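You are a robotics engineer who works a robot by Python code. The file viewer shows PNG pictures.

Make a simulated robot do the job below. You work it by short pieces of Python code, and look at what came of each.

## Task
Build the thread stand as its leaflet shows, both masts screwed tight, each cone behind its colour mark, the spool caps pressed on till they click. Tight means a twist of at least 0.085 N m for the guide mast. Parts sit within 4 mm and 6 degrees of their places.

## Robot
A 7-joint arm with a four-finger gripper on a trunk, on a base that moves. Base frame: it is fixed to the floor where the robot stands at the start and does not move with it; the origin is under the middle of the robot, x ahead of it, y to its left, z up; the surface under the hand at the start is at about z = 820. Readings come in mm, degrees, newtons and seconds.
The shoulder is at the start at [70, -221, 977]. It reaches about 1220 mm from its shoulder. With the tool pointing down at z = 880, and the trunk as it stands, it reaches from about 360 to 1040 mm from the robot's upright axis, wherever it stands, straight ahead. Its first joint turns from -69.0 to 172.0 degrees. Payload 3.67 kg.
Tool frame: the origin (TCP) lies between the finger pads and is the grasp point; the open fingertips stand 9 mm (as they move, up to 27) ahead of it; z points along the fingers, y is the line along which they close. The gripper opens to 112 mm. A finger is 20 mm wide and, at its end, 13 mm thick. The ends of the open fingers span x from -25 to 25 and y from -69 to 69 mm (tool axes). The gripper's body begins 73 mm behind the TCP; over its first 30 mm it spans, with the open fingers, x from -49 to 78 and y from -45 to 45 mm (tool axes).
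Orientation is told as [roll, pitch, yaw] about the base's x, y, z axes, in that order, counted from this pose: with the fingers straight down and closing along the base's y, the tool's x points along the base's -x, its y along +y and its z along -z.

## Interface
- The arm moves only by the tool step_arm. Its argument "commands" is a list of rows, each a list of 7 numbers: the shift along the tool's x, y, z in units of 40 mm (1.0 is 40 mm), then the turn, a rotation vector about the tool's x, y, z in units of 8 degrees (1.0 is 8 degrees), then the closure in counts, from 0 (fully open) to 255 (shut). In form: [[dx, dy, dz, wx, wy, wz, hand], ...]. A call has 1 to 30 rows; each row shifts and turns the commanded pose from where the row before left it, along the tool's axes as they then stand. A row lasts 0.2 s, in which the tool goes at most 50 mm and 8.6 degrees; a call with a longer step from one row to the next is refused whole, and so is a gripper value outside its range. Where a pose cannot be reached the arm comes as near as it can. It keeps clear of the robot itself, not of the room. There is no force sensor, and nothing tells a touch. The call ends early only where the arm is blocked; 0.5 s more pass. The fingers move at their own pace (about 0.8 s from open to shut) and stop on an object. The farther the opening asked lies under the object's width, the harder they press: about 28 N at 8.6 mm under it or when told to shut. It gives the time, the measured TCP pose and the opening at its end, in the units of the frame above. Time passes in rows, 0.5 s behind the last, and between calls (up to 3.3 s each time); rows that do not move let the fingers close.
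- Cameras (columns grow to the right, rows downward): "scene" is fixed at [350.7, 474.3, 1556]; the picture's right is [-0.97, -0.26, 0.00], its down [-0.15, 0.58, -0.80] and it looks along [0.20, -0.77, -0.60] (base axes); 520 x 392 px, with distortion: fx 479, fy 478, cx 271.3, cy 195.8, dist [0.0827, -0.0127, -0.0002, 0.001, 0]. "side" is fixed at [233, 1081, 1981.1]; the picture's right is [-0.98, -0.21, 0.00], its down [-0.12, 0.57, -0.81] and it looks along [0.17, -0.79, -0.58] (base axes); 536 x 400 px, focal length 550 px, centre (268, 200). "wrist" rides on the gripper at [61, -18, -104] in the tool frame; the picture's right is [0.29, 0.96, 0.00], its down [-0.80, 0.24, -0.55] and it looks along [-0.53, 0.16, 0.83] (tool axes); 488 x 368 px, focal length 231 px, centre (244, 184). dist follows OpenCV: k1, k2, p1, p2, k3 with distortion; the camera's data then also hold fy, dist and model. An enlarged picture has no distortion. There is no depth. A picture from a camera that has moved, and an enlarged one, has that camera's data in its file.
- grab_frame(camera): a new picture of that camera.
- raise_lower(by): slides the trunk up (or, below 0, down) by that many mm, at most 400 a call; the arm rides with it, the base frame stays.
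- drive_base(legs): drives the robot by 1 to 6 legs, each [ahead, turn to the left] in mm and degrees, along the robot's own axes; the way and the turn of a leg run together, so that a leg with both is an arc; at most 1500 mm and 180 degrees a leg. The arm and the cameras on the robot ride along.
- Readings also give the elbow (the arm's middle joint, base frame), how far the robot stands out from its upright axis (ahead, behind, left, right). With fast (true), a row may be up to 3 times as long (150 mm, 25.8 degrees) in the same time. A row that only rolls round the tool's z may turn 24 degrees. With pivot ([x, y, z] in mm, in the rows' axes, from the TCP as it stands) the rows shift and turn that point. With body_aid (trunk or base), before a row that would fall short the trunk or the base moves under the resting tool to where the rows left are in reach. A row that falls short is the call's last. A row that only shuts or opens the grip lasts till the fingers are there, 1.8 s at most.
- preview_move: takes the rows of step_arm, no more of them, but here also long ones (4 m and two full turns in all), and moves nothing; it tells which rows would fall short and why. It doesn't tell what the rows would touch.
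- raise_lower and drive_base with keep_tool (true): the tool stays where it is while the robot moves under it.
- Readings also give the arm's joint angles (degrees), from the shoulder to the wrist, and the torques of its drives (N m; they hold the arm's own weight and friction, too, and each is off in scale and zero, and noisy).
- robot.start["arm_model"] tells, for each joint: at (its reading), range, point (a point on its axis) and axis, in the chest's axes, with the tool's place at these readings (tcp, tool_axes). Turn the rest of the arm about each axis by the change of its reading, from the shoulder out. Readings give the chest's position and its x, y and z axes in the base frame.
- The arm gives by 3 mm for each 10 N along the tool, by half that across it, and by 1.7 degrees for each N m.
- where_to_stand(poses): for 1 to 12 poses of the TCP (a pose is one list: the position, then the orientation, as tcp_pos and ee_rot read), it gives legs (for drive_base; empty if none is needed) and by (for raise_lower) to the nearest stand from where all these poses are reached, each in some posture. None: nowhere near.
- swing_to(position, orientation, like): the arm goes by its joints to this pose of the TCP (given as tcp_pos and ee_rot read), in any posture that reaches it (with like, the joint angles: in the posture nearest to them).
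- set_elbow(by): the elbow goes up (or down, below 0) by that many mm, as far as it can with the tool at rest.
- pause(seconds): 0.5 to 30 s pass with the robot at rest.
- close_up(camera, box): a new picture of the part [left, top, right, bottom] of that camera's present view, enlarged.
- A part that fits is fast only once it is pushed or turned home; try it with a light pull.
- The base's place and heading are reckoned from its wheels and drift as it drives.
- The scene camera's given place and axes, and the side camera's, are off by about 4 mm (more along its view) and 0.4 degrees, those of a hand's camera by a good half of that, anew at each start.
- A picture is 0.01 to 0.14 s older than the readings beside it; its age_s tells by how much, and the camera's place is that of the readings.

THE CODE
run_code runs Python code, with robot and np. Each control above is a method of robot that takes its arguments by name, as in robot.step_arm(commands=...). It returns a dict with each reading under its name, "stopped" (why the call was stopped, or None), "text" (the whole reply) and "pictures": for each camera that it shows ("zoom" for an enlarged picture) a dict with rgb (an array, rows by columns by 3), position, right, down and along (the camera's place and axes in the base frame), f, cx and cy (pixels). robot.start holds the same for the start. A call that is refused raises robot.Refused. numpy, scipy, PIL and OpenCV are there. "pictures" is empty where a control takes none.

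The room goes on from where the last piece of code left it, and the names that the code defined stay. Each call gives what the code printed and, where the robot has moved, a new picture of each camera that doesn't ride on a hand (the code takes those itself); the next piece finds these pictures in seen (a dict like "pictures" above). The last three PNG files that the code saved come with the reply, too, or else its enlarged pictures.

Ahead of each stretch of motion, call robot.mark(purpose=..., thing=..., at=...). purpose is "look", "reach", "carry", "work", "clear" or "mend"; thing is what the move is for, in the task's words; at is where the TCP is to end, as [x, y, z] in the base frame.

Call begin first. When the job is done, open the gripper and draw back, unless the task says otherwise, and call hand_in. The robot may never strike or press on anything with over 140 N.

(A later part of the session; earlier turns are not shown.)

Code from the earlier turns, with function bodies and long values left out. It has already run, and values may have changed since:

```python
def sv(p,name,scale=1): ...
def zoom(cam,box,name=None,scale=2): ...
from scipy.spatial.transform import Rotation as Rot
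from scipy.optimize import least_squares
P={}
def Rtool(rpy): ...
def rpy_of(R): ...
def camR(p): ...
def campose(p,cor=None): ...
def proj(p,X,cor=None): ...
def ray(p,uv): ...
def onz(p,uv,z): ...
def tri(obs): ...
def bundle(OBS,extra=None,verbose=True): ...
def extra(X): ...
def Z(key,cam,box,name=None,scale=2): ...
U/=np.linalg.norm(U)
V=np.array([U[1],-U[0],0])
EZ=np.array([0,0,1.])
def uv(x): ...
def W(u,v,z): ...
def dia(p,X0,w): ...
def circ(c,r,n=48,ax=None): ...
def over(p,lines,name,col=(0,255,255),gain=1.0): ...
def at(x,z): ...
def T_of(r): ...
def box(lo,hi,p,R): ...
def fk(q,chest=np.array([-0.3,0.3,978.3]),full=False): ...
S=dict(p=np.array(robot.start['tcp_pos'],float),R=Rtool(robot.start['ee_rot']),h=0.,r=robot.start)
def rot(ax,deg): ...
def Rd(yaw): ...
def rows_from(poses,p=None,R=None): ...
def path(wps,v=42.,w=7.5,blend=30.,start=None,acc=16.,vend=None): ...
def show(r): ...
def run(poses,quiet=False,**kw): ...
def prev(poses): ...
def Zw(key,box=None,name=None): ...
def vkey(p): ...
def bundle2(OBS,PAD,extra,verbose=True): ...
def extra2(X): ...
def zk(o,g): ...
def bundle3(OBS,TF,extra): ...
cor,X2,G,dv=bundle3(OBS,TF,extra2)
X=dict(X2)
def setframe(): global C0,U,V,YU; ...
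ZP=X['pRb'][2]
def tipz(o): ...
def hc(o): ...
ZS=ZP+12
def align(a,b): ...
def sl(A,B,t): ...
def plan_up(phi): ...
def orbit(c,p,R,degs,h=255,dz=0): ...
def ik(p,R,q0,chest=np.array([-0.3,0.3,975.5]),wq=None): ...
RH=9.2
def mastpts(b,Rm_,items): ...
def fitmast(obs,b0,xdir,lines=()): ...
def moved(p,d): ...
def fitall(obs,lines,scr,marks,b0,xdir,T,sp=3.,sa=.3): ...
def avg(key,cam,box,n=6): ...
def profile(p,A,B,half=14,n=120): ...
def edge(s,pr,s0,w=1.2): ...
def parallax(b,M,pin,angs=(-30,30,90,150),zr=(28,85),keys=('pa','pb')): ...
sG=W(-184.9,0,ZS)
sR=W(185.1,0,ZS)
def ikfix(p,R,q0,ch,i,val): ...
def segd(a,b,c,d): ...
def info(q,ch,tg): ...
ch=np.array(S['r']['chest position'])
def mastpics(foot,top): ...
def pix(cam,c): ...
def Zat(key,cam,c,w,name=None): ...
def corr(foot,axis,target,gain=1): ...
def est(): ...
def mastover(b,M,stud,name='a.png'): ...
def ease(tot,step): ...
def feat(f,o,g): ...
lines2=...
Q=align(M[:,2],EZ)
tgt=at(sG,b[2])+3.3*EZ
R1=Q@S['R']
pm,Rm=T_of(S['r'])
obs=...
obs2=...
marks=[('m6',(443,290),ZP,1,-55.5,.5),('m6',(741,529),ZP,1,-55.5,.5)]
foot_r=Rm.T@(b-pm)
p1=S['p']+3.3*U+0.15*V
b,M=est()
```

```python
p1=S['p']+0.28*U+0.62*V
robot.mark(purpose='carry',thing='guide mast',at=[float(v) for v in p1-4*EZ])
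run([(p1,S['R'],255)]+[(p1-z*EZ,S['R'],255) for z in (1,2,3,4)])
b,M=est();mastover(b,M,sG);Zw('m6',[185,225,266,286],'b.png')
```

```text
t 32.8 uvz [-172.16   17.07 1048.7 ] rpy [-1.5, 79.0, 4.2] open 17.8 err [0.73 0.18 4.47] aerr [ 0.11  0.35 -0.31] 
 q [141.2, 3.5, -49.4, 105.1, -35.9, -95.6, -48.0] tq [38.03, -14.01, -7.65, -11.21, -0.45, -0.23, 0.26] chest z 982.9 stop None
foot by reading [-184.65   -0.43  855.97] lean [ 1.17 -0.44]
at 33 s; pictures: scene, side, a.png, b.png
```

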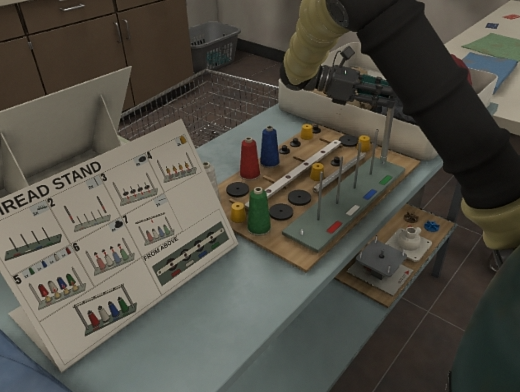

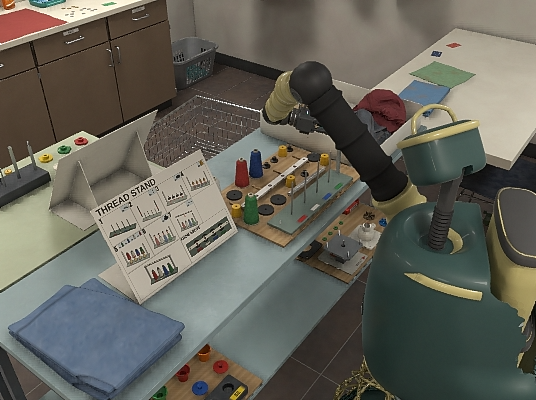

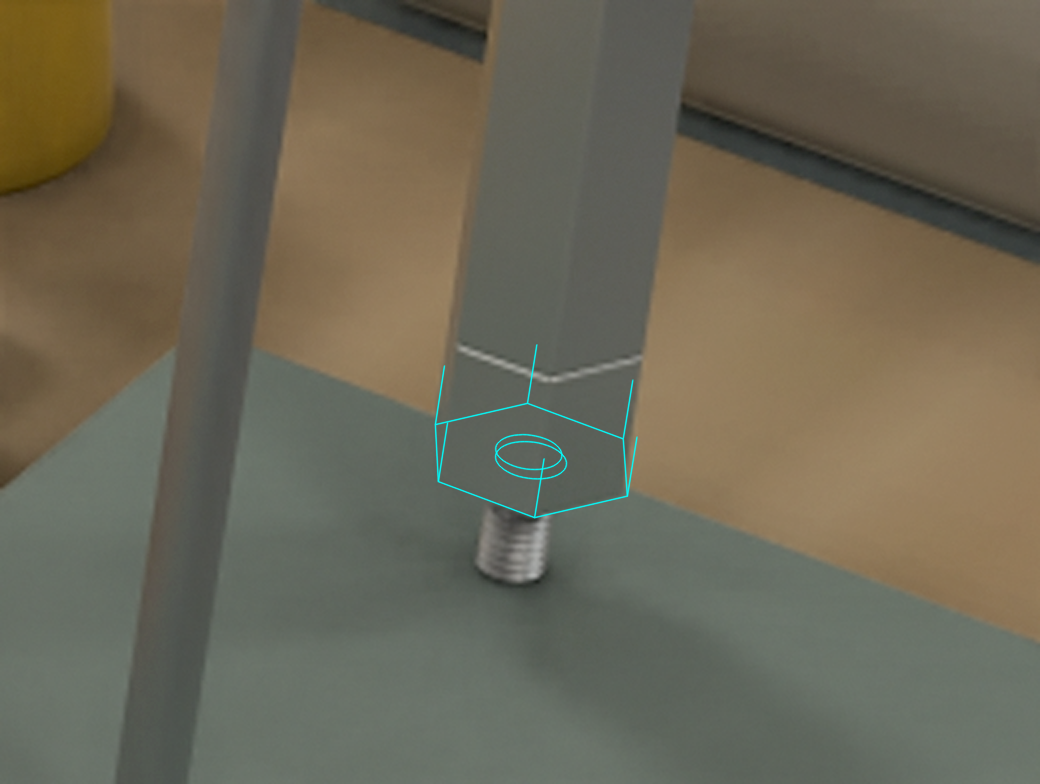

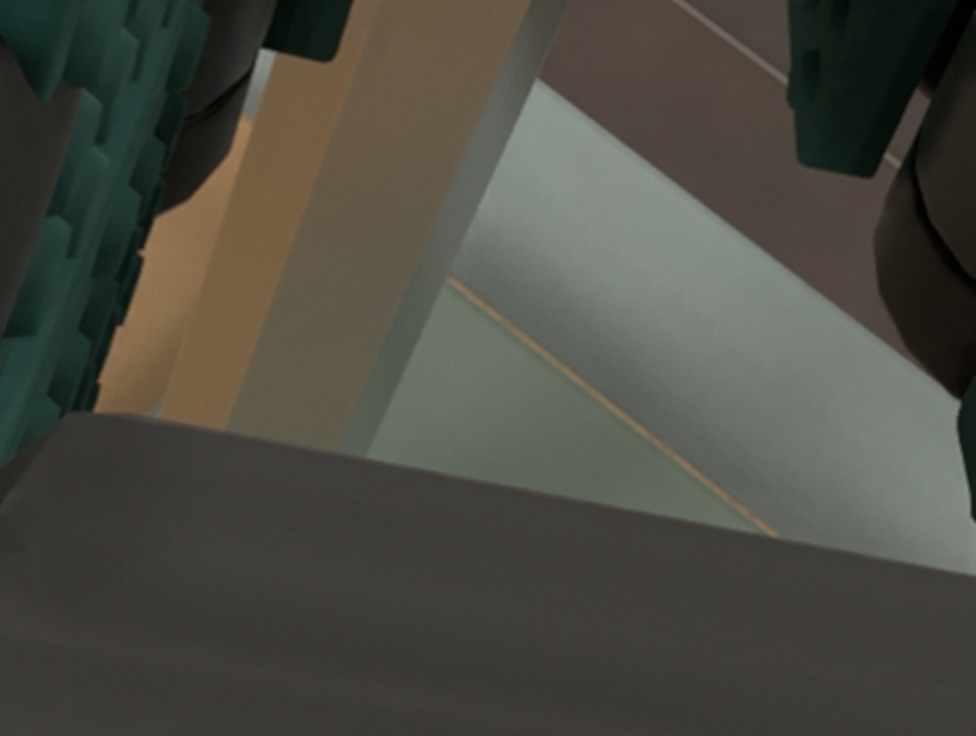

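```python
Nh=(X['Nh_m']+X['Nh_p'])/2-8*EZ;Nt=(X['Nt_m']+X['Nt_p'])/2-8*EZ
x,y=pix('scene',Nh);p=avg('q1','scene',[x-10,y-7.5,x+10,y+7.5],6)
over(p,[circ(Nh,3,ax=U),circ(Nh,4,ax=U)],'a.png',gain=1.6)
x,y=pix('scene',sR-5*EZ);p=avg('q2','scene',[x-10,y-7.5,x+10,y+7.5],6)
over(p,[circ(sR,3),circ(at(sR,ZP),3)],'b.png',gain=1.6)
```

```text
at 33 s; pictures: a.png, b.png
```

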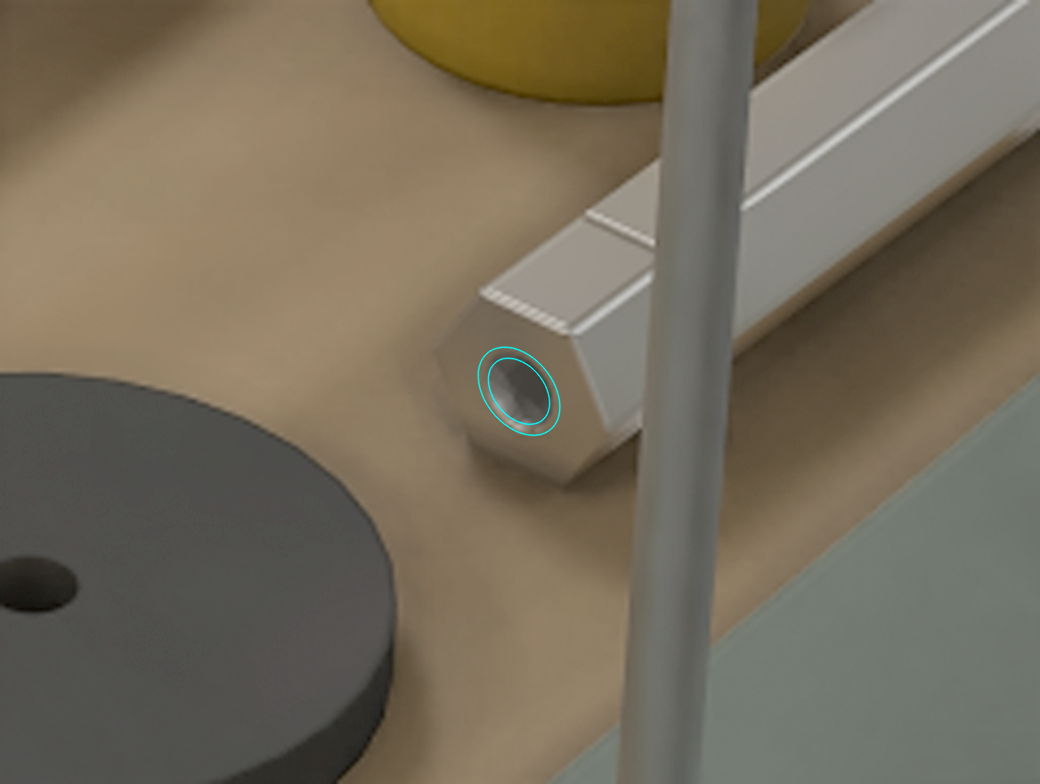

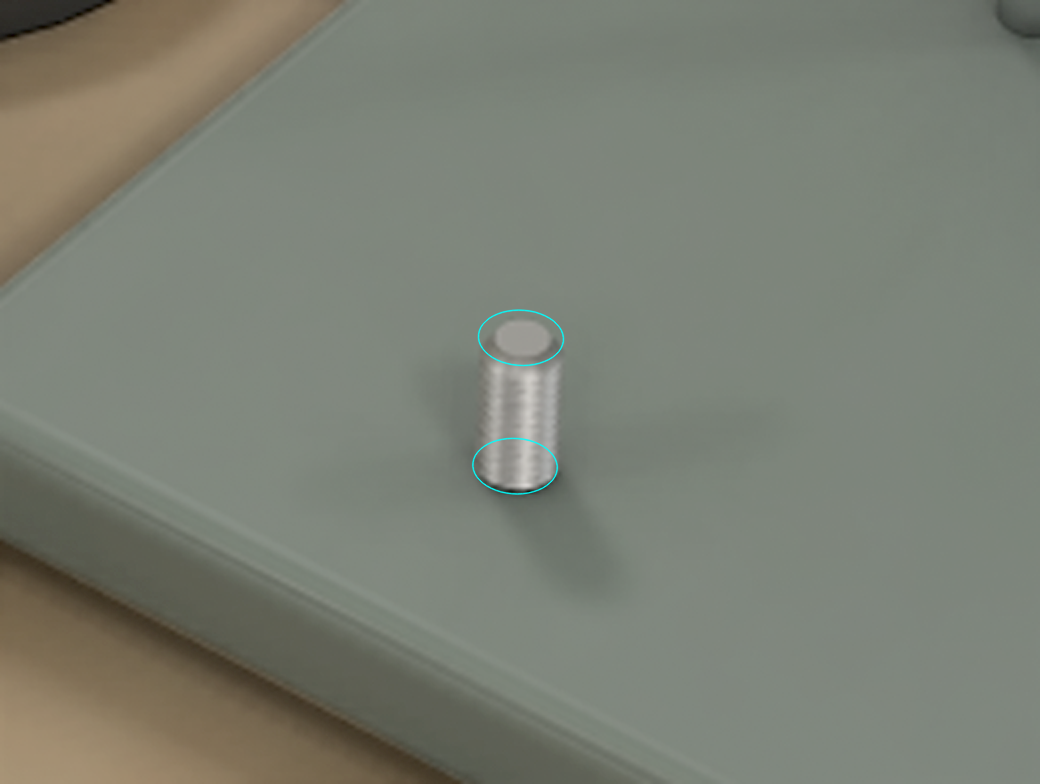

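```python
x,y=pix('scene',sG+3*EZ);p=avg('q1','scene',[x-10,y-7.5,x+10,y+7.5],8)
bb=at(sG,ZS)
L=[mastpts(bb,M,[(a,z,RH) for a in (-30,30,90,150,210)]) for z in (0,13.6)]+[circ(at(sG,ZP),3)]+[mastpts(bb,M,[(a,z,RH) for z in (0,13.6)]) for a in (30,90,150)]
over(p,L,'a.png',gain=1.6);over(p,[],'b.png',gain=1.6)
```

```text
at 33 s; pictures: a.png, b.png
```

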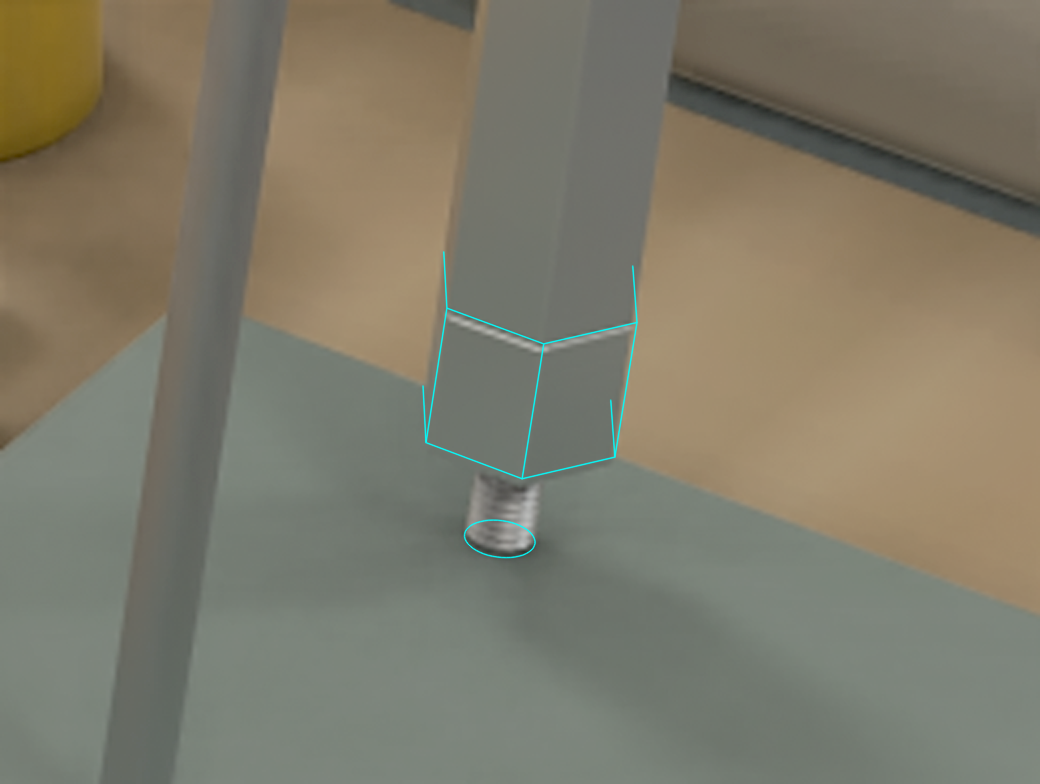

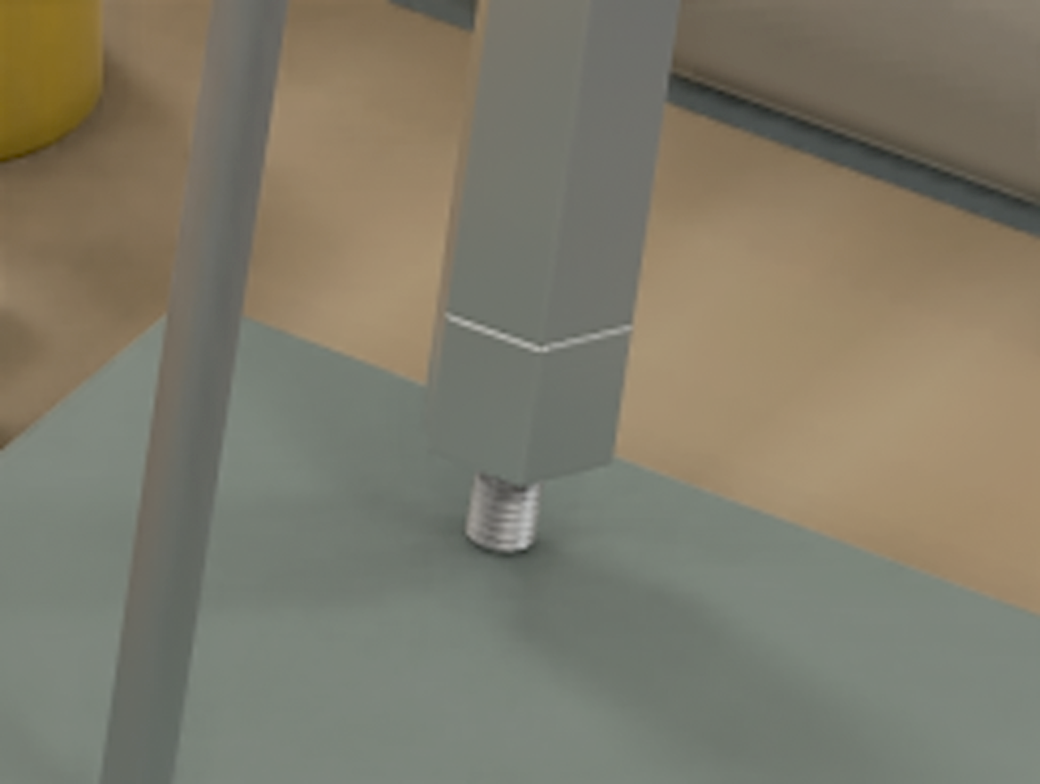

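```python
AW=-0.91*U+0.41*V;LR=-0.41*U-0.91*V
p0_=S['p'];R_=S['R']
robot.mark(purpose='carry',thing='guide mast',at=[float(v) for v in p0_+1.6*AW-EZ])
run([(p0_+a_*AW+z*EZ,R_,255) for a_,z in [(0,1.4),(.5,1.4),(1.0,1.4),(1.6,1.3),(1.6,0.3),(1.5,-1)]])
def footpic(stud,name='a.png',zs=(0,)):
    b,M=est();x,y=pix('scene',stud+3*EZ);p=avg('q1','scene',[x-10,y-7.5,x+10,y+7.5],3)
    L=[circ(at(stud,ZP),3)]
    for z0 in zs: L+=[mastpts(stud+z0*EZ,M,[(a,z,RH) for a in range(30,391,60)]) for z in (0,13.6)]
    over(p,L,name,gain=1.6)
footpic(sG);Zw('m6',[185,225,266,286],'b.png')
```

```text
t 34.4 uvz [-173.48   18.54 1045.1 ] rpy [-1.6, 78.9, 4.3] open 17.8 err [0.78 1.03 1.87] aerr [ 0.1   0.25 -0.11] 
 q [141.0, 3.7, -49.4, 105.0, -35.8, -95.4, -47.8] tq [40.12, -17.37, -8.5, -12.56, -1.44, -1.37, 0.23] chest z 982.7 stop None
foot by reading [-185.93    1.4   852.33] lean [ 1.05 -0.82]
at 34 s; pictures: scene, side, a.png, b.png
```

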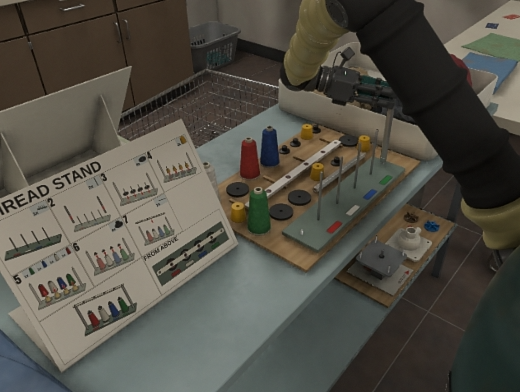

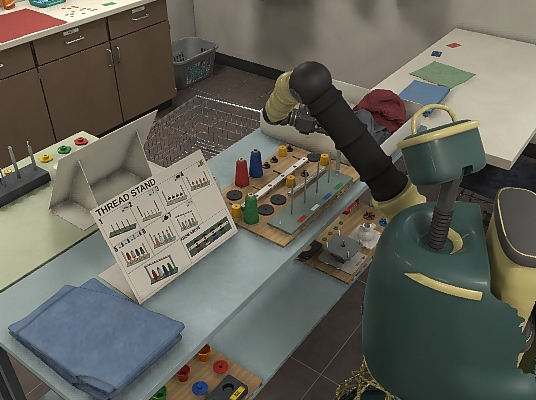

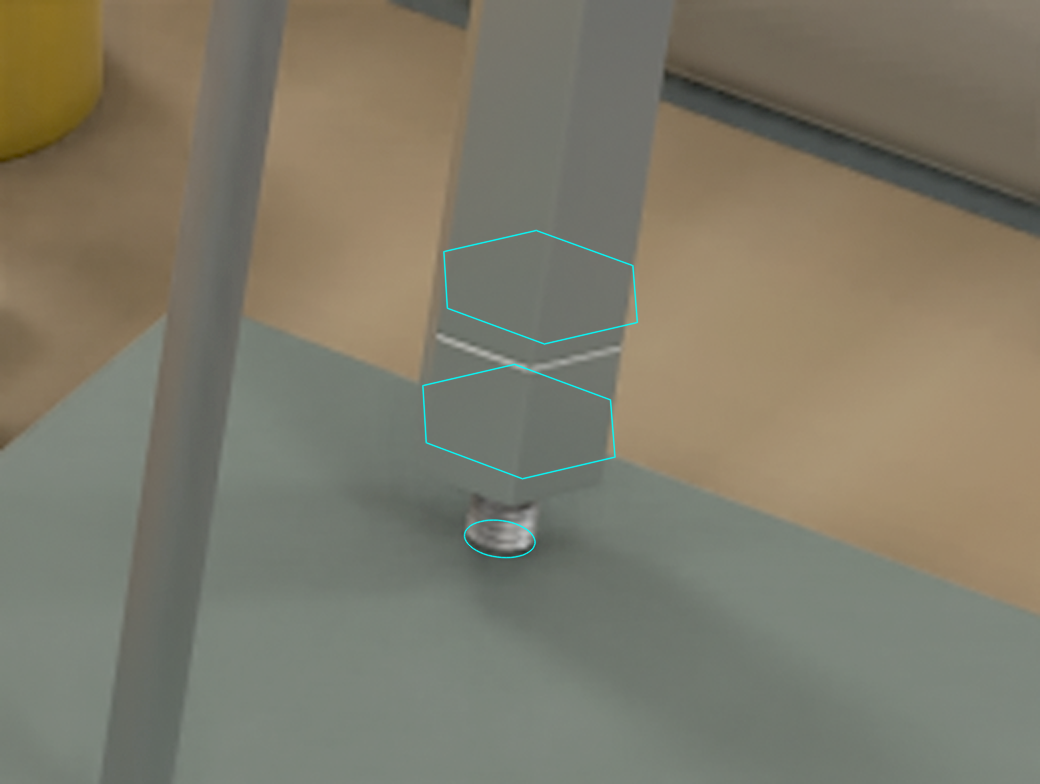

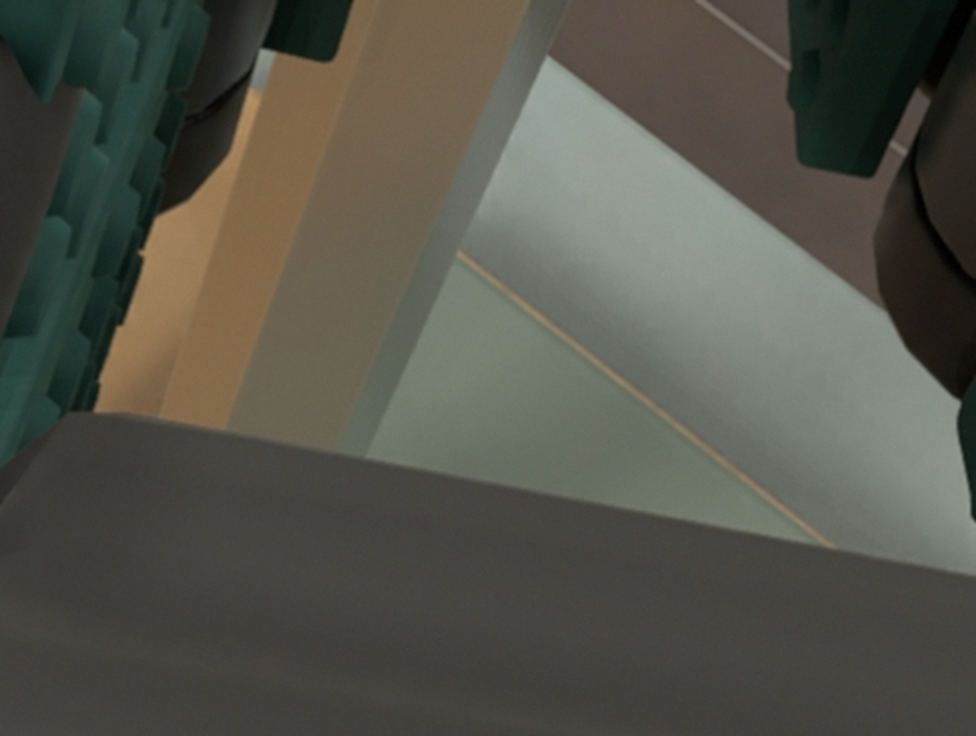

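```python
p0_=S['p']-0.5*V
robot.mark(purpose='carry',thing='guide mast',at=[float(v) for v in p0_-4*EZ])
run([(p0_-z*EZ,S['R'],255) for z in (1.3,2.7,4)])
footpic(sG,zs=(-6,))
```

```text
t 35.4 uvz [-174.54   20.33 1041.2 ] rpy [-0.6, 78.8, 5.2] open 17.8 err [-0.28  3.32  1.97] aerr [ 0.3   0.16 -0.19] 
 q [140.8, 3.9, -49.3, 105.0, -35.6, -95.1, -47.7] tq [39.44, -18.1, -7.59, -10.72, -0.67, -2.63, 0.53] chest z 983.1 stop None
foot by reading [-186.23    3.16  848.39] lean [ 0.22 -0.79]
at 35 s; pictures: scene, side, a.png
```

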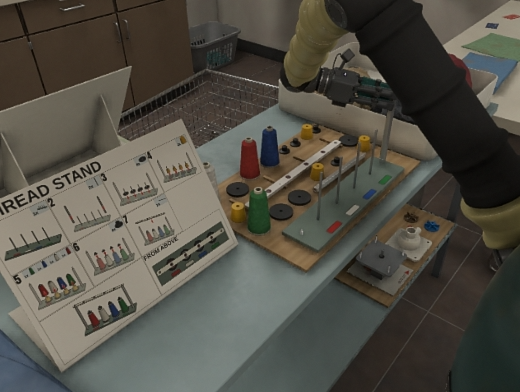

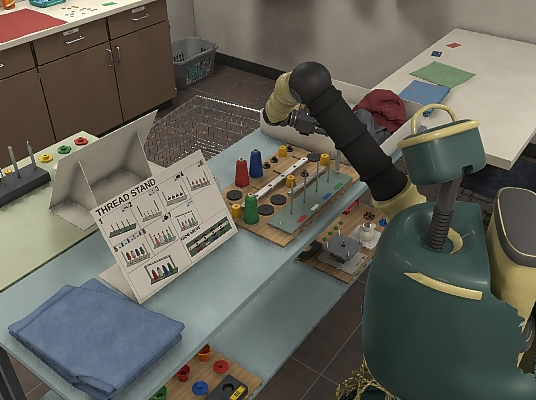

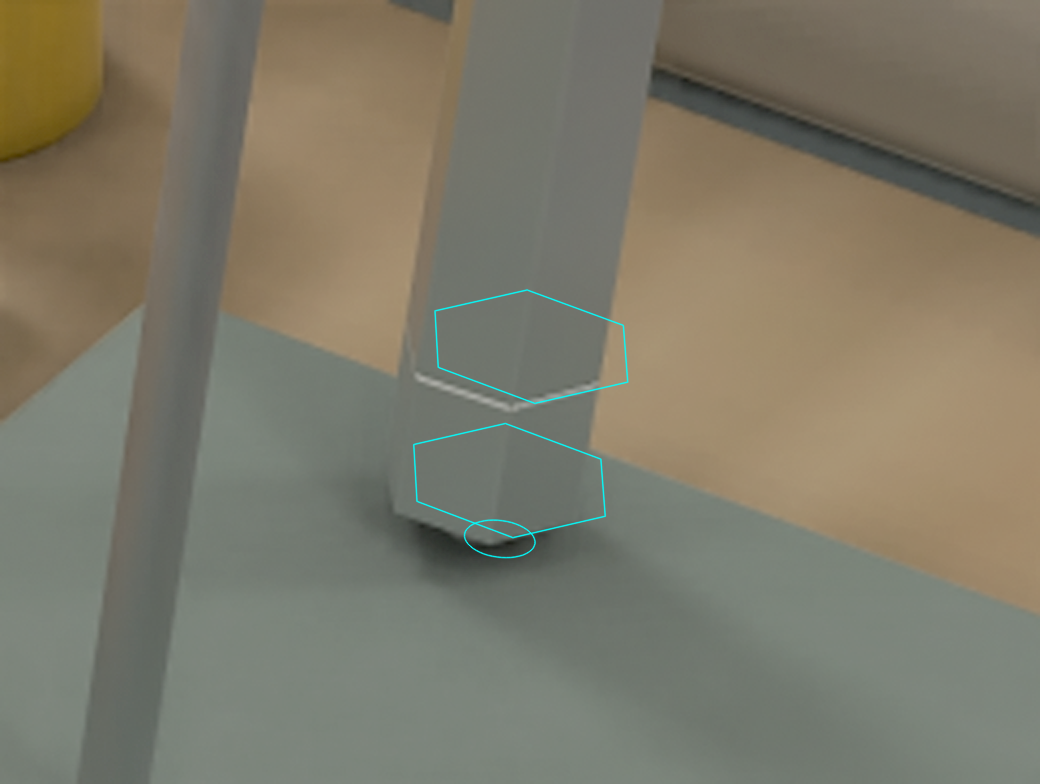

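```python
def standlines():
    L=[]
    for c in 'RWBG': L+=[circ(X['p'+c+'t'],2),circ(X['p'+c+'b'],3)]
    L+=[np.array([W(u,v,z) for u,v in [(204.4,-56),(-204.4,-56),(-204.4,40),(204.4,40),(204.4,-56)]]) for z in (ZP,)]
    return L+[circ(sR,2)]
Z('t1','scene',[335,115,421,200]);over(P['t1'],standlines(),'a.png',gain=1.4)
Z('t2','scene',[275,165,371,255]);over(P['t2'],standlines(),'b.png',gain=1.4)
Zw('m3',[150,70,350,270],'c.png')
```

```text
at 35 s; pictures: a.png, b.png, c.png
```

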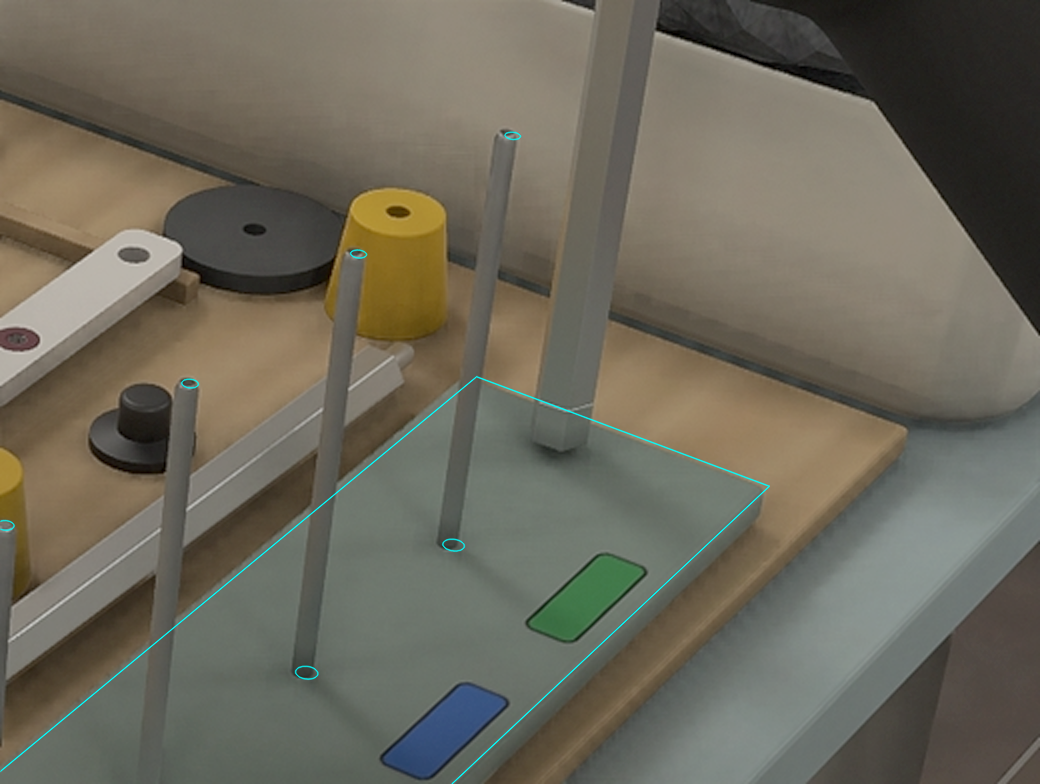

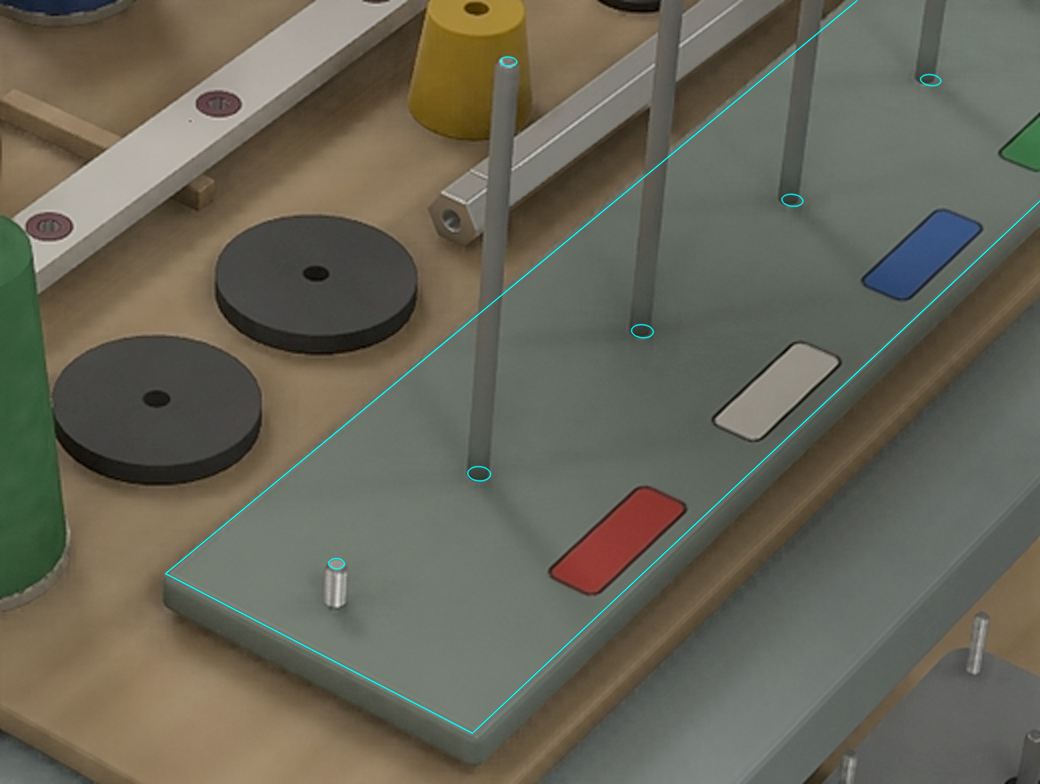

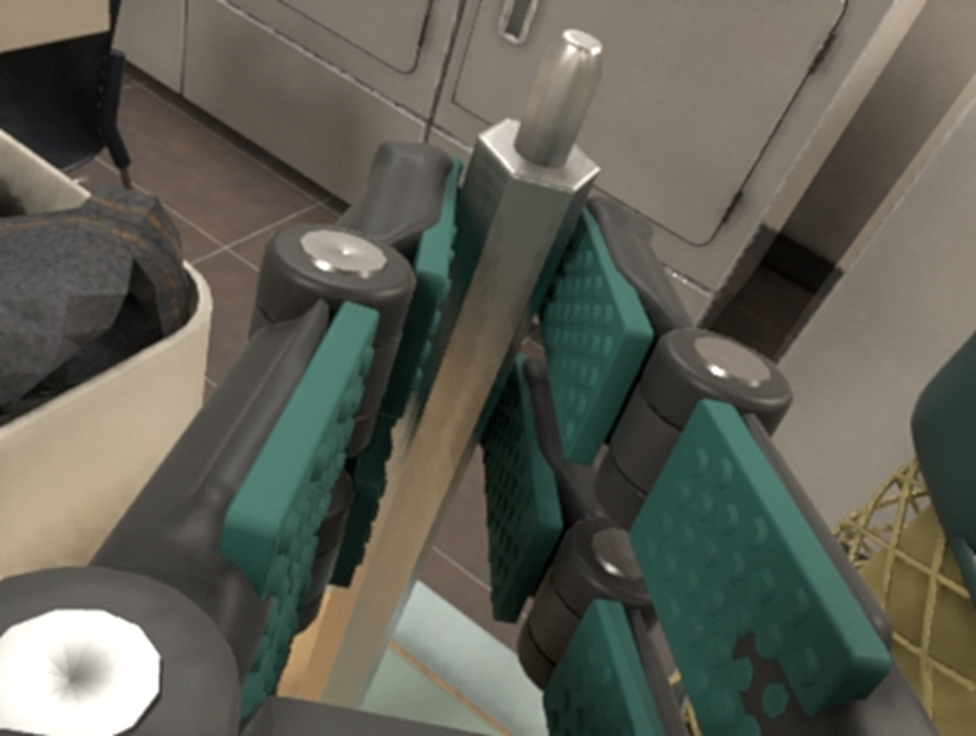

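```python
robot.mark(purpose='clear',thing='guide mast',at=[float(v) for v in S['p']])
run([(S['p']+0.7*EZ+1.5*V,S['R'],hc(16)),(S['p']+1*EZ+2*V,S['R'],hc(24)),(S['p']+1*EZ+2*V,S['R'],hc(34))])
footpic(sG,zs=(-6,));Zw('m3',[150,70,350,270],'c.png');Z('t1','scene',[335,115,421,200]);over(P['t1'],standlines(),'b.png',gain=1.4)
```

```text
t 36.2 uvz [-172.69   19.82 1042.3 ] rpy [-2.1, 78.7, 3.9] open 33.9 err [1.57 0.81 2.07] aerr [ 0.02  0.04 -0.02] 
 q [140.8, 3.8, -49.3, 104.9, -35.6, -95.2, -47.6] tq [39.0, -16.21, -8.25, -12.14, -1.28, -1.2, 0.26] chest z 981.8 stop None
foot by reading [-185.13    3.46  849.47] lean [ 1.01 -1.67]
at 36 s; pictures: scene, side, a.png, c.png, b.png
```

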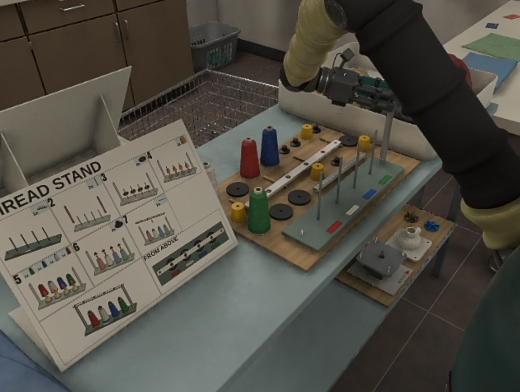

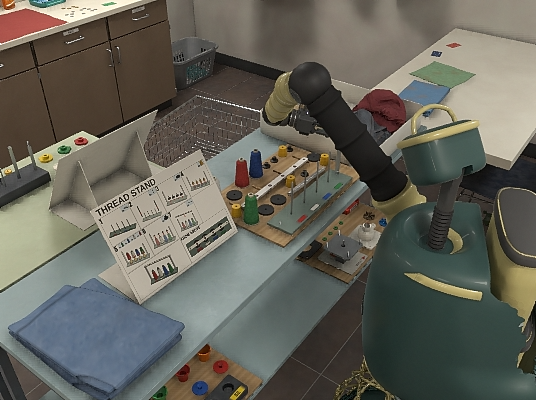

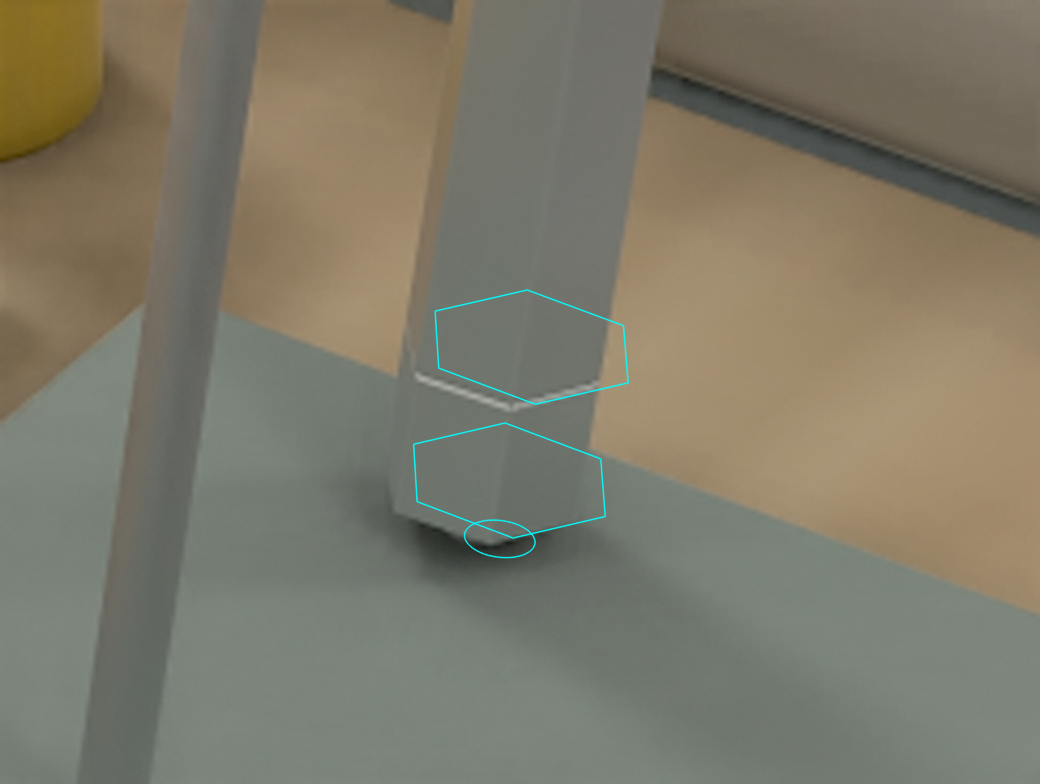

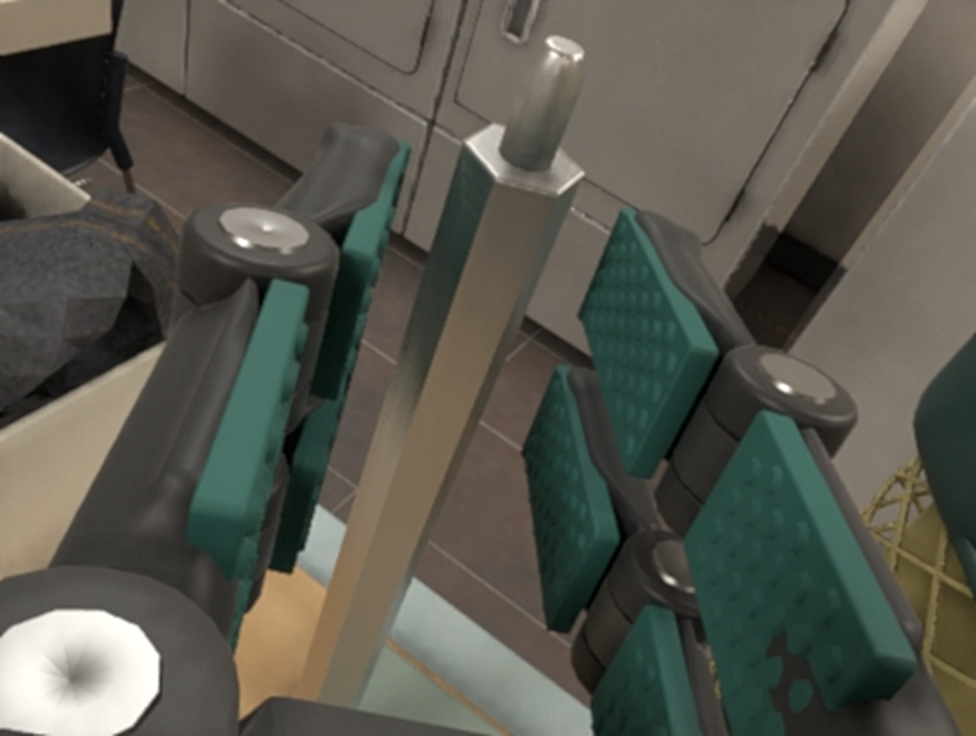

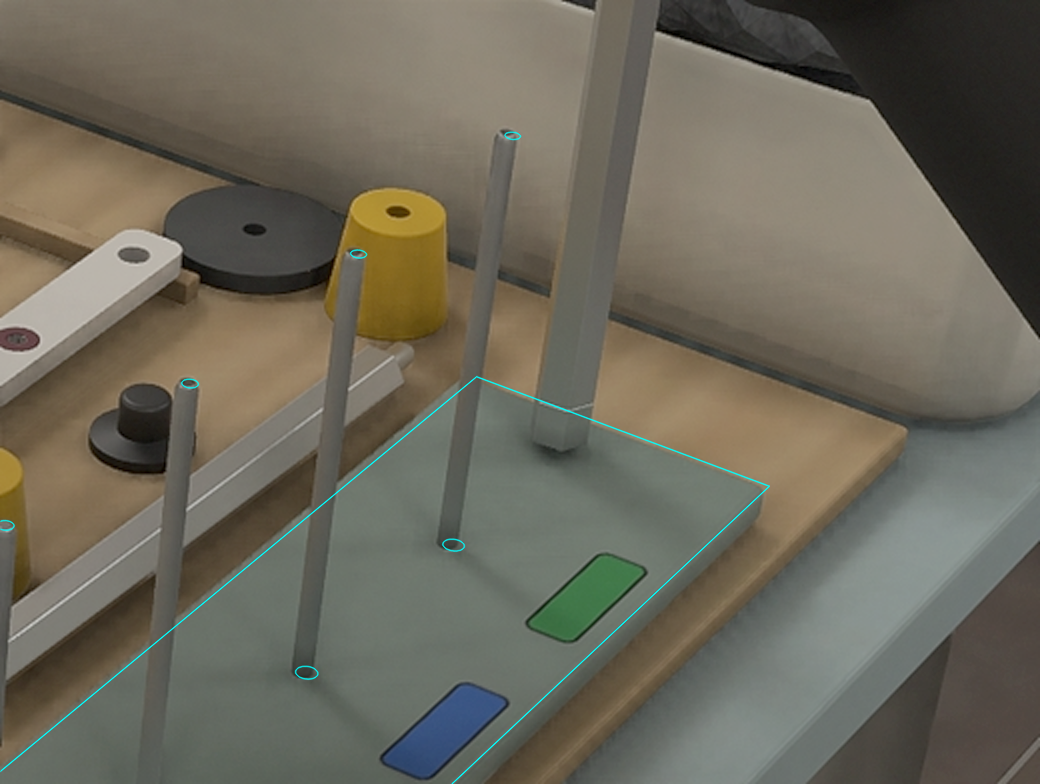

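```python
mG=W(-185,2.2,0)
def swing_up(mxy,yaw_end,ztcp,o):
    p0_,R_=S['p'],S['R'];piv0=p0_+R_[:,2]*18;piv1=at(mxy,ztcp-18)
    ydir=R_[:,1];psi0=np.degrees(np.arctan2(ydir[1],ydir[0]))-90
    Rl=rot(EZ,-psi0)@R_;ang=np.degrees(np.linalg.norm(Rot.from_matrix(Rl@Rd(0).T).as_rotvec()))
    dpsi=yaw_end-psi0;tot=np.hypot(ang,dpsi);out=[]
    for t in ease(1,6.6/tot):
        R=rot(EZ,psi0+dpsi*t)@sl(Rl,Rd(0),t);out.append((piv0+(piv1-piv0)*t-R[:,2]*18,R,hc(o)))
    print(psi0,ang,len(out));return out
ps=swing_up(mG,66,1056,36);prev(ps)
q=np.array(S['r']['joint angles'])
for i,(p,R,h) in enumerate(ps):
    q,e=ik(p,R,q)
    if i%4==0 or i==len(ps)-1: print(*info(q,ch,sG))
robot.mark(purpose='reach',thing='guide mast',at=[float(v) for v in ps[-1][0]])
r=run(ps);print(uv(np.array(r['elbow'])))
Zw('n1',None,'a.png');Zw('n2',[180,120,340,240],'b.png');Zat('n3','scene',at(mG,1070),40,'c.png')
```

```text
5.978129961104429 78.67159243239588 17
every row is in reach
[142.   3. -49. 105. -36. -94. -48.] elbow [ 187. -100. 1377.] LOS [121, 91]
[156.   2. -45. 112. -37. -78. -51.] elbow [ 162. -199. 1446.] LOS [181, 147]
[170.   3. -45. 117. -35. -64. -64.] elbow [ 107. -305. 1488.] LOS [239, 206]
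[ 170.   -2.  -57.  118.   -7.  -53. -106.] elbow [ 139. -326. 1492.] LOS [239, 205]
[ 170.    1.  -63.  115.   10.  -60. -134.] elbow [ 109. -317. 1491.] LOS [242, 209]
t 40.7 uvz [-183.29    3.97 1057.5 ] rpy [0.1, 0.0, 66.1] open 36.1 err [1.71 1.77 1.5 ] aerr [0.04 0.09 0.1 ] 
 q [169.6, 1.0, -63.1, 115.0, 10.2, -59.8, -134.0] tq [18.12, -20.51, -1.84, -16.75, -0.05, 0.11, 0.3] chest z 981.6 stop None
[ 110.99 -312.27 1492.  ]
at 41 s; pictures: scene, side, a.png, b.png, c.png
```

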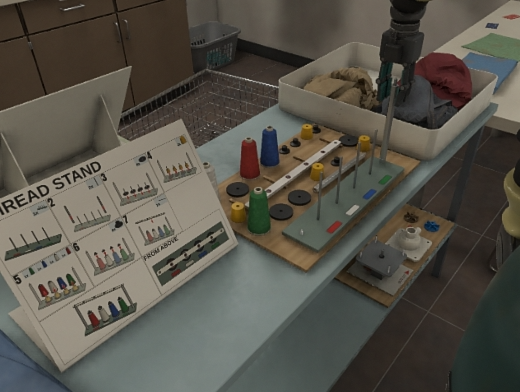

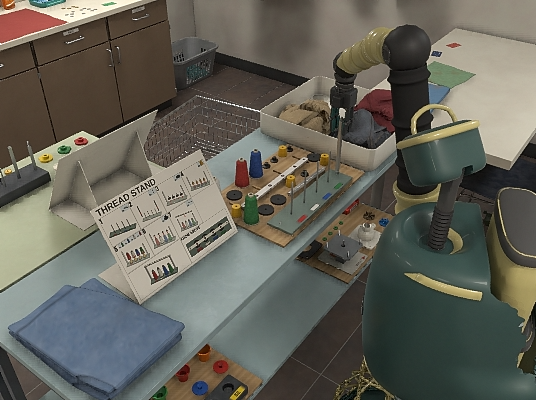

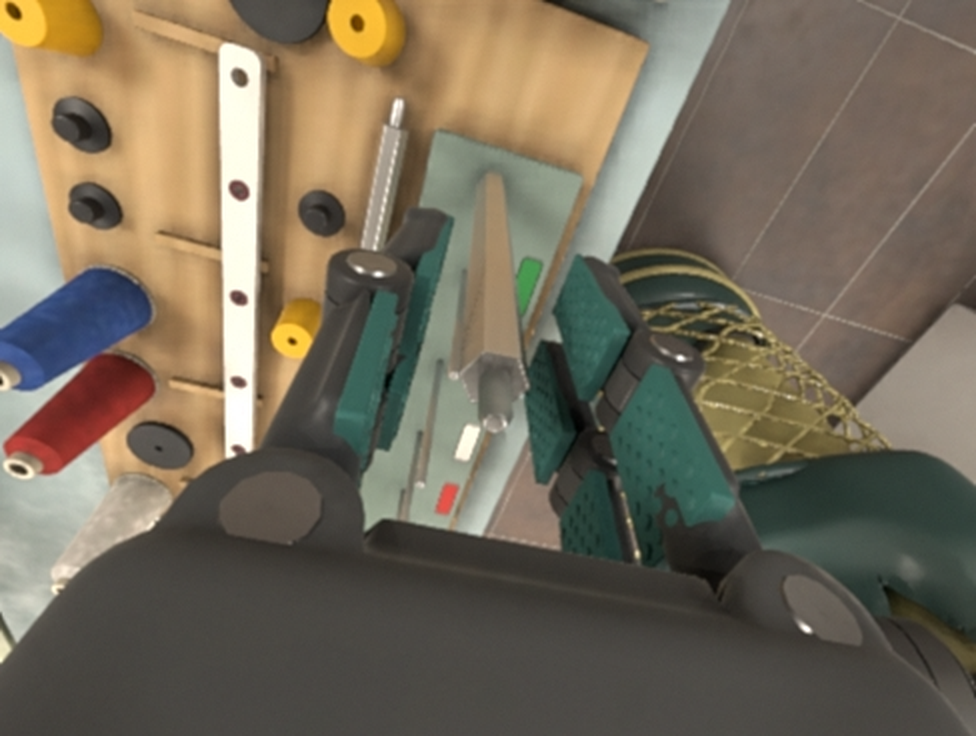

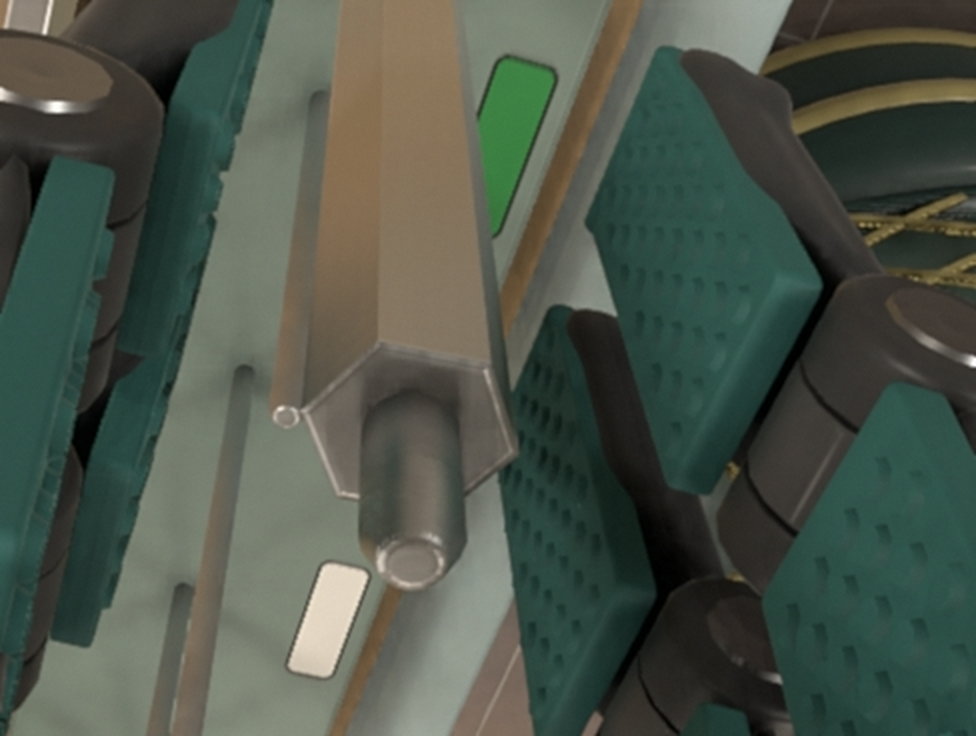

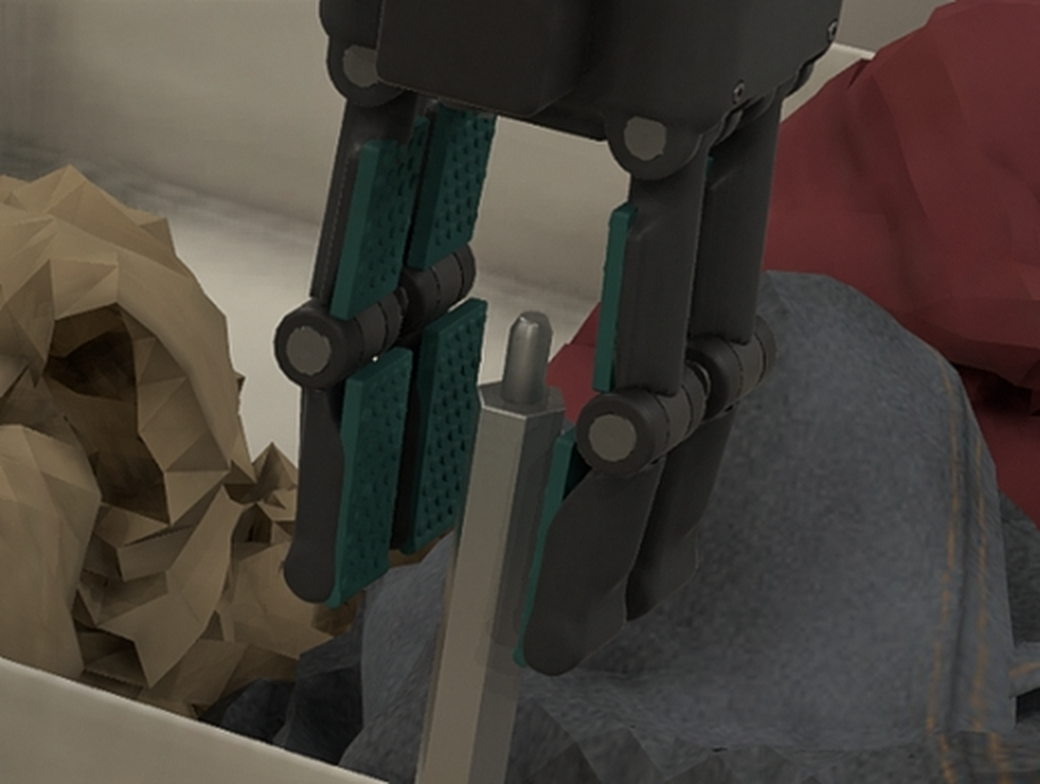

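```python
def toolcam(p):
    q=dict(p);c,R=p['T'];q['position']=R.T@(p['position']-c)
    for k in ('right','down','along'): q[k]=R.T@p[k]
    return q
def hexfit(p,corners,tip,a0):
    q=toolcam(p)
    def f(x):
        pts=[[x[0]+9.05*np.cos(np.radians(a+x[3])),x[1]+9.05*np.sin(np.radians(a+x[3])),x[2]] for a,u in corners]+[[x[0],x[1],x[2]-16.2]]
        return (proj(q,np.array(pts))-np.array([u for a,u in corners]+[tip])).ravel()
    s=least_squares(f,[0,0,-12,a0]);print('mast in tool x,y,z,turn',s.x,np.round(s.fun));return s.x
hx=hexfit(P['n2'],[(-90,(303,411)),(-30,(380,345)),(30,(487,367)),(90,(516,452)),(-150,(341,495))],(411,562),0)
pm,Rm=T_of(S['r']);print(uv(pm+Rm@hx[:3]))
t=tri([(P['n2'],(411,562)),(P['n3'],(530,317))]);print('tip',uv(t),Rm.T@(t-pm))
print('foot',uv(onz(P['n1'],(493,183),849)))
for f,u in [(('K',-1,-1),(309,350)),(('K',-1,1),(612,437)),(('B',-1,1),(645,138))]: print(proj(P['n3'],pm+Rm@feat(f,36.1,G))-u)
```

```text
mast in tool x,y,z,turn [ 0.79  1.8  -6.89 -3.85] [ 1.  2. -1. -1.  1. -1. -0.  1. -2.  1.  1. -2.]
[-184.08    2.18 1064.39]
tip [-186.31    3.28 1083.73] [  3.02   0.75 -26.23]
foot [-187.01    2.84  849.  ]
[-10.99  -3.22]
[-6.96 -4.19]
[-9.33 -1.67]
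at 41 s; pictures: none, as the robot has not moved
```

```python
t=tri([(P['n2'],(411,562)),(P['n3'],(521,314))]);print('tip',uv(t),Rm.T@(t-pm))
Zw('n4',[206,55,287,116],'a.png');Zw('n5',[90,0,250,120],'b.png');Zw('n6',[0,40,200,240],'c.png')
```

```text
tip [-186.14    4.13 1083.99] [  2.86  -0.1  -26.5 ]
at 41 s; pictures: a.png, b.png, c.png
```

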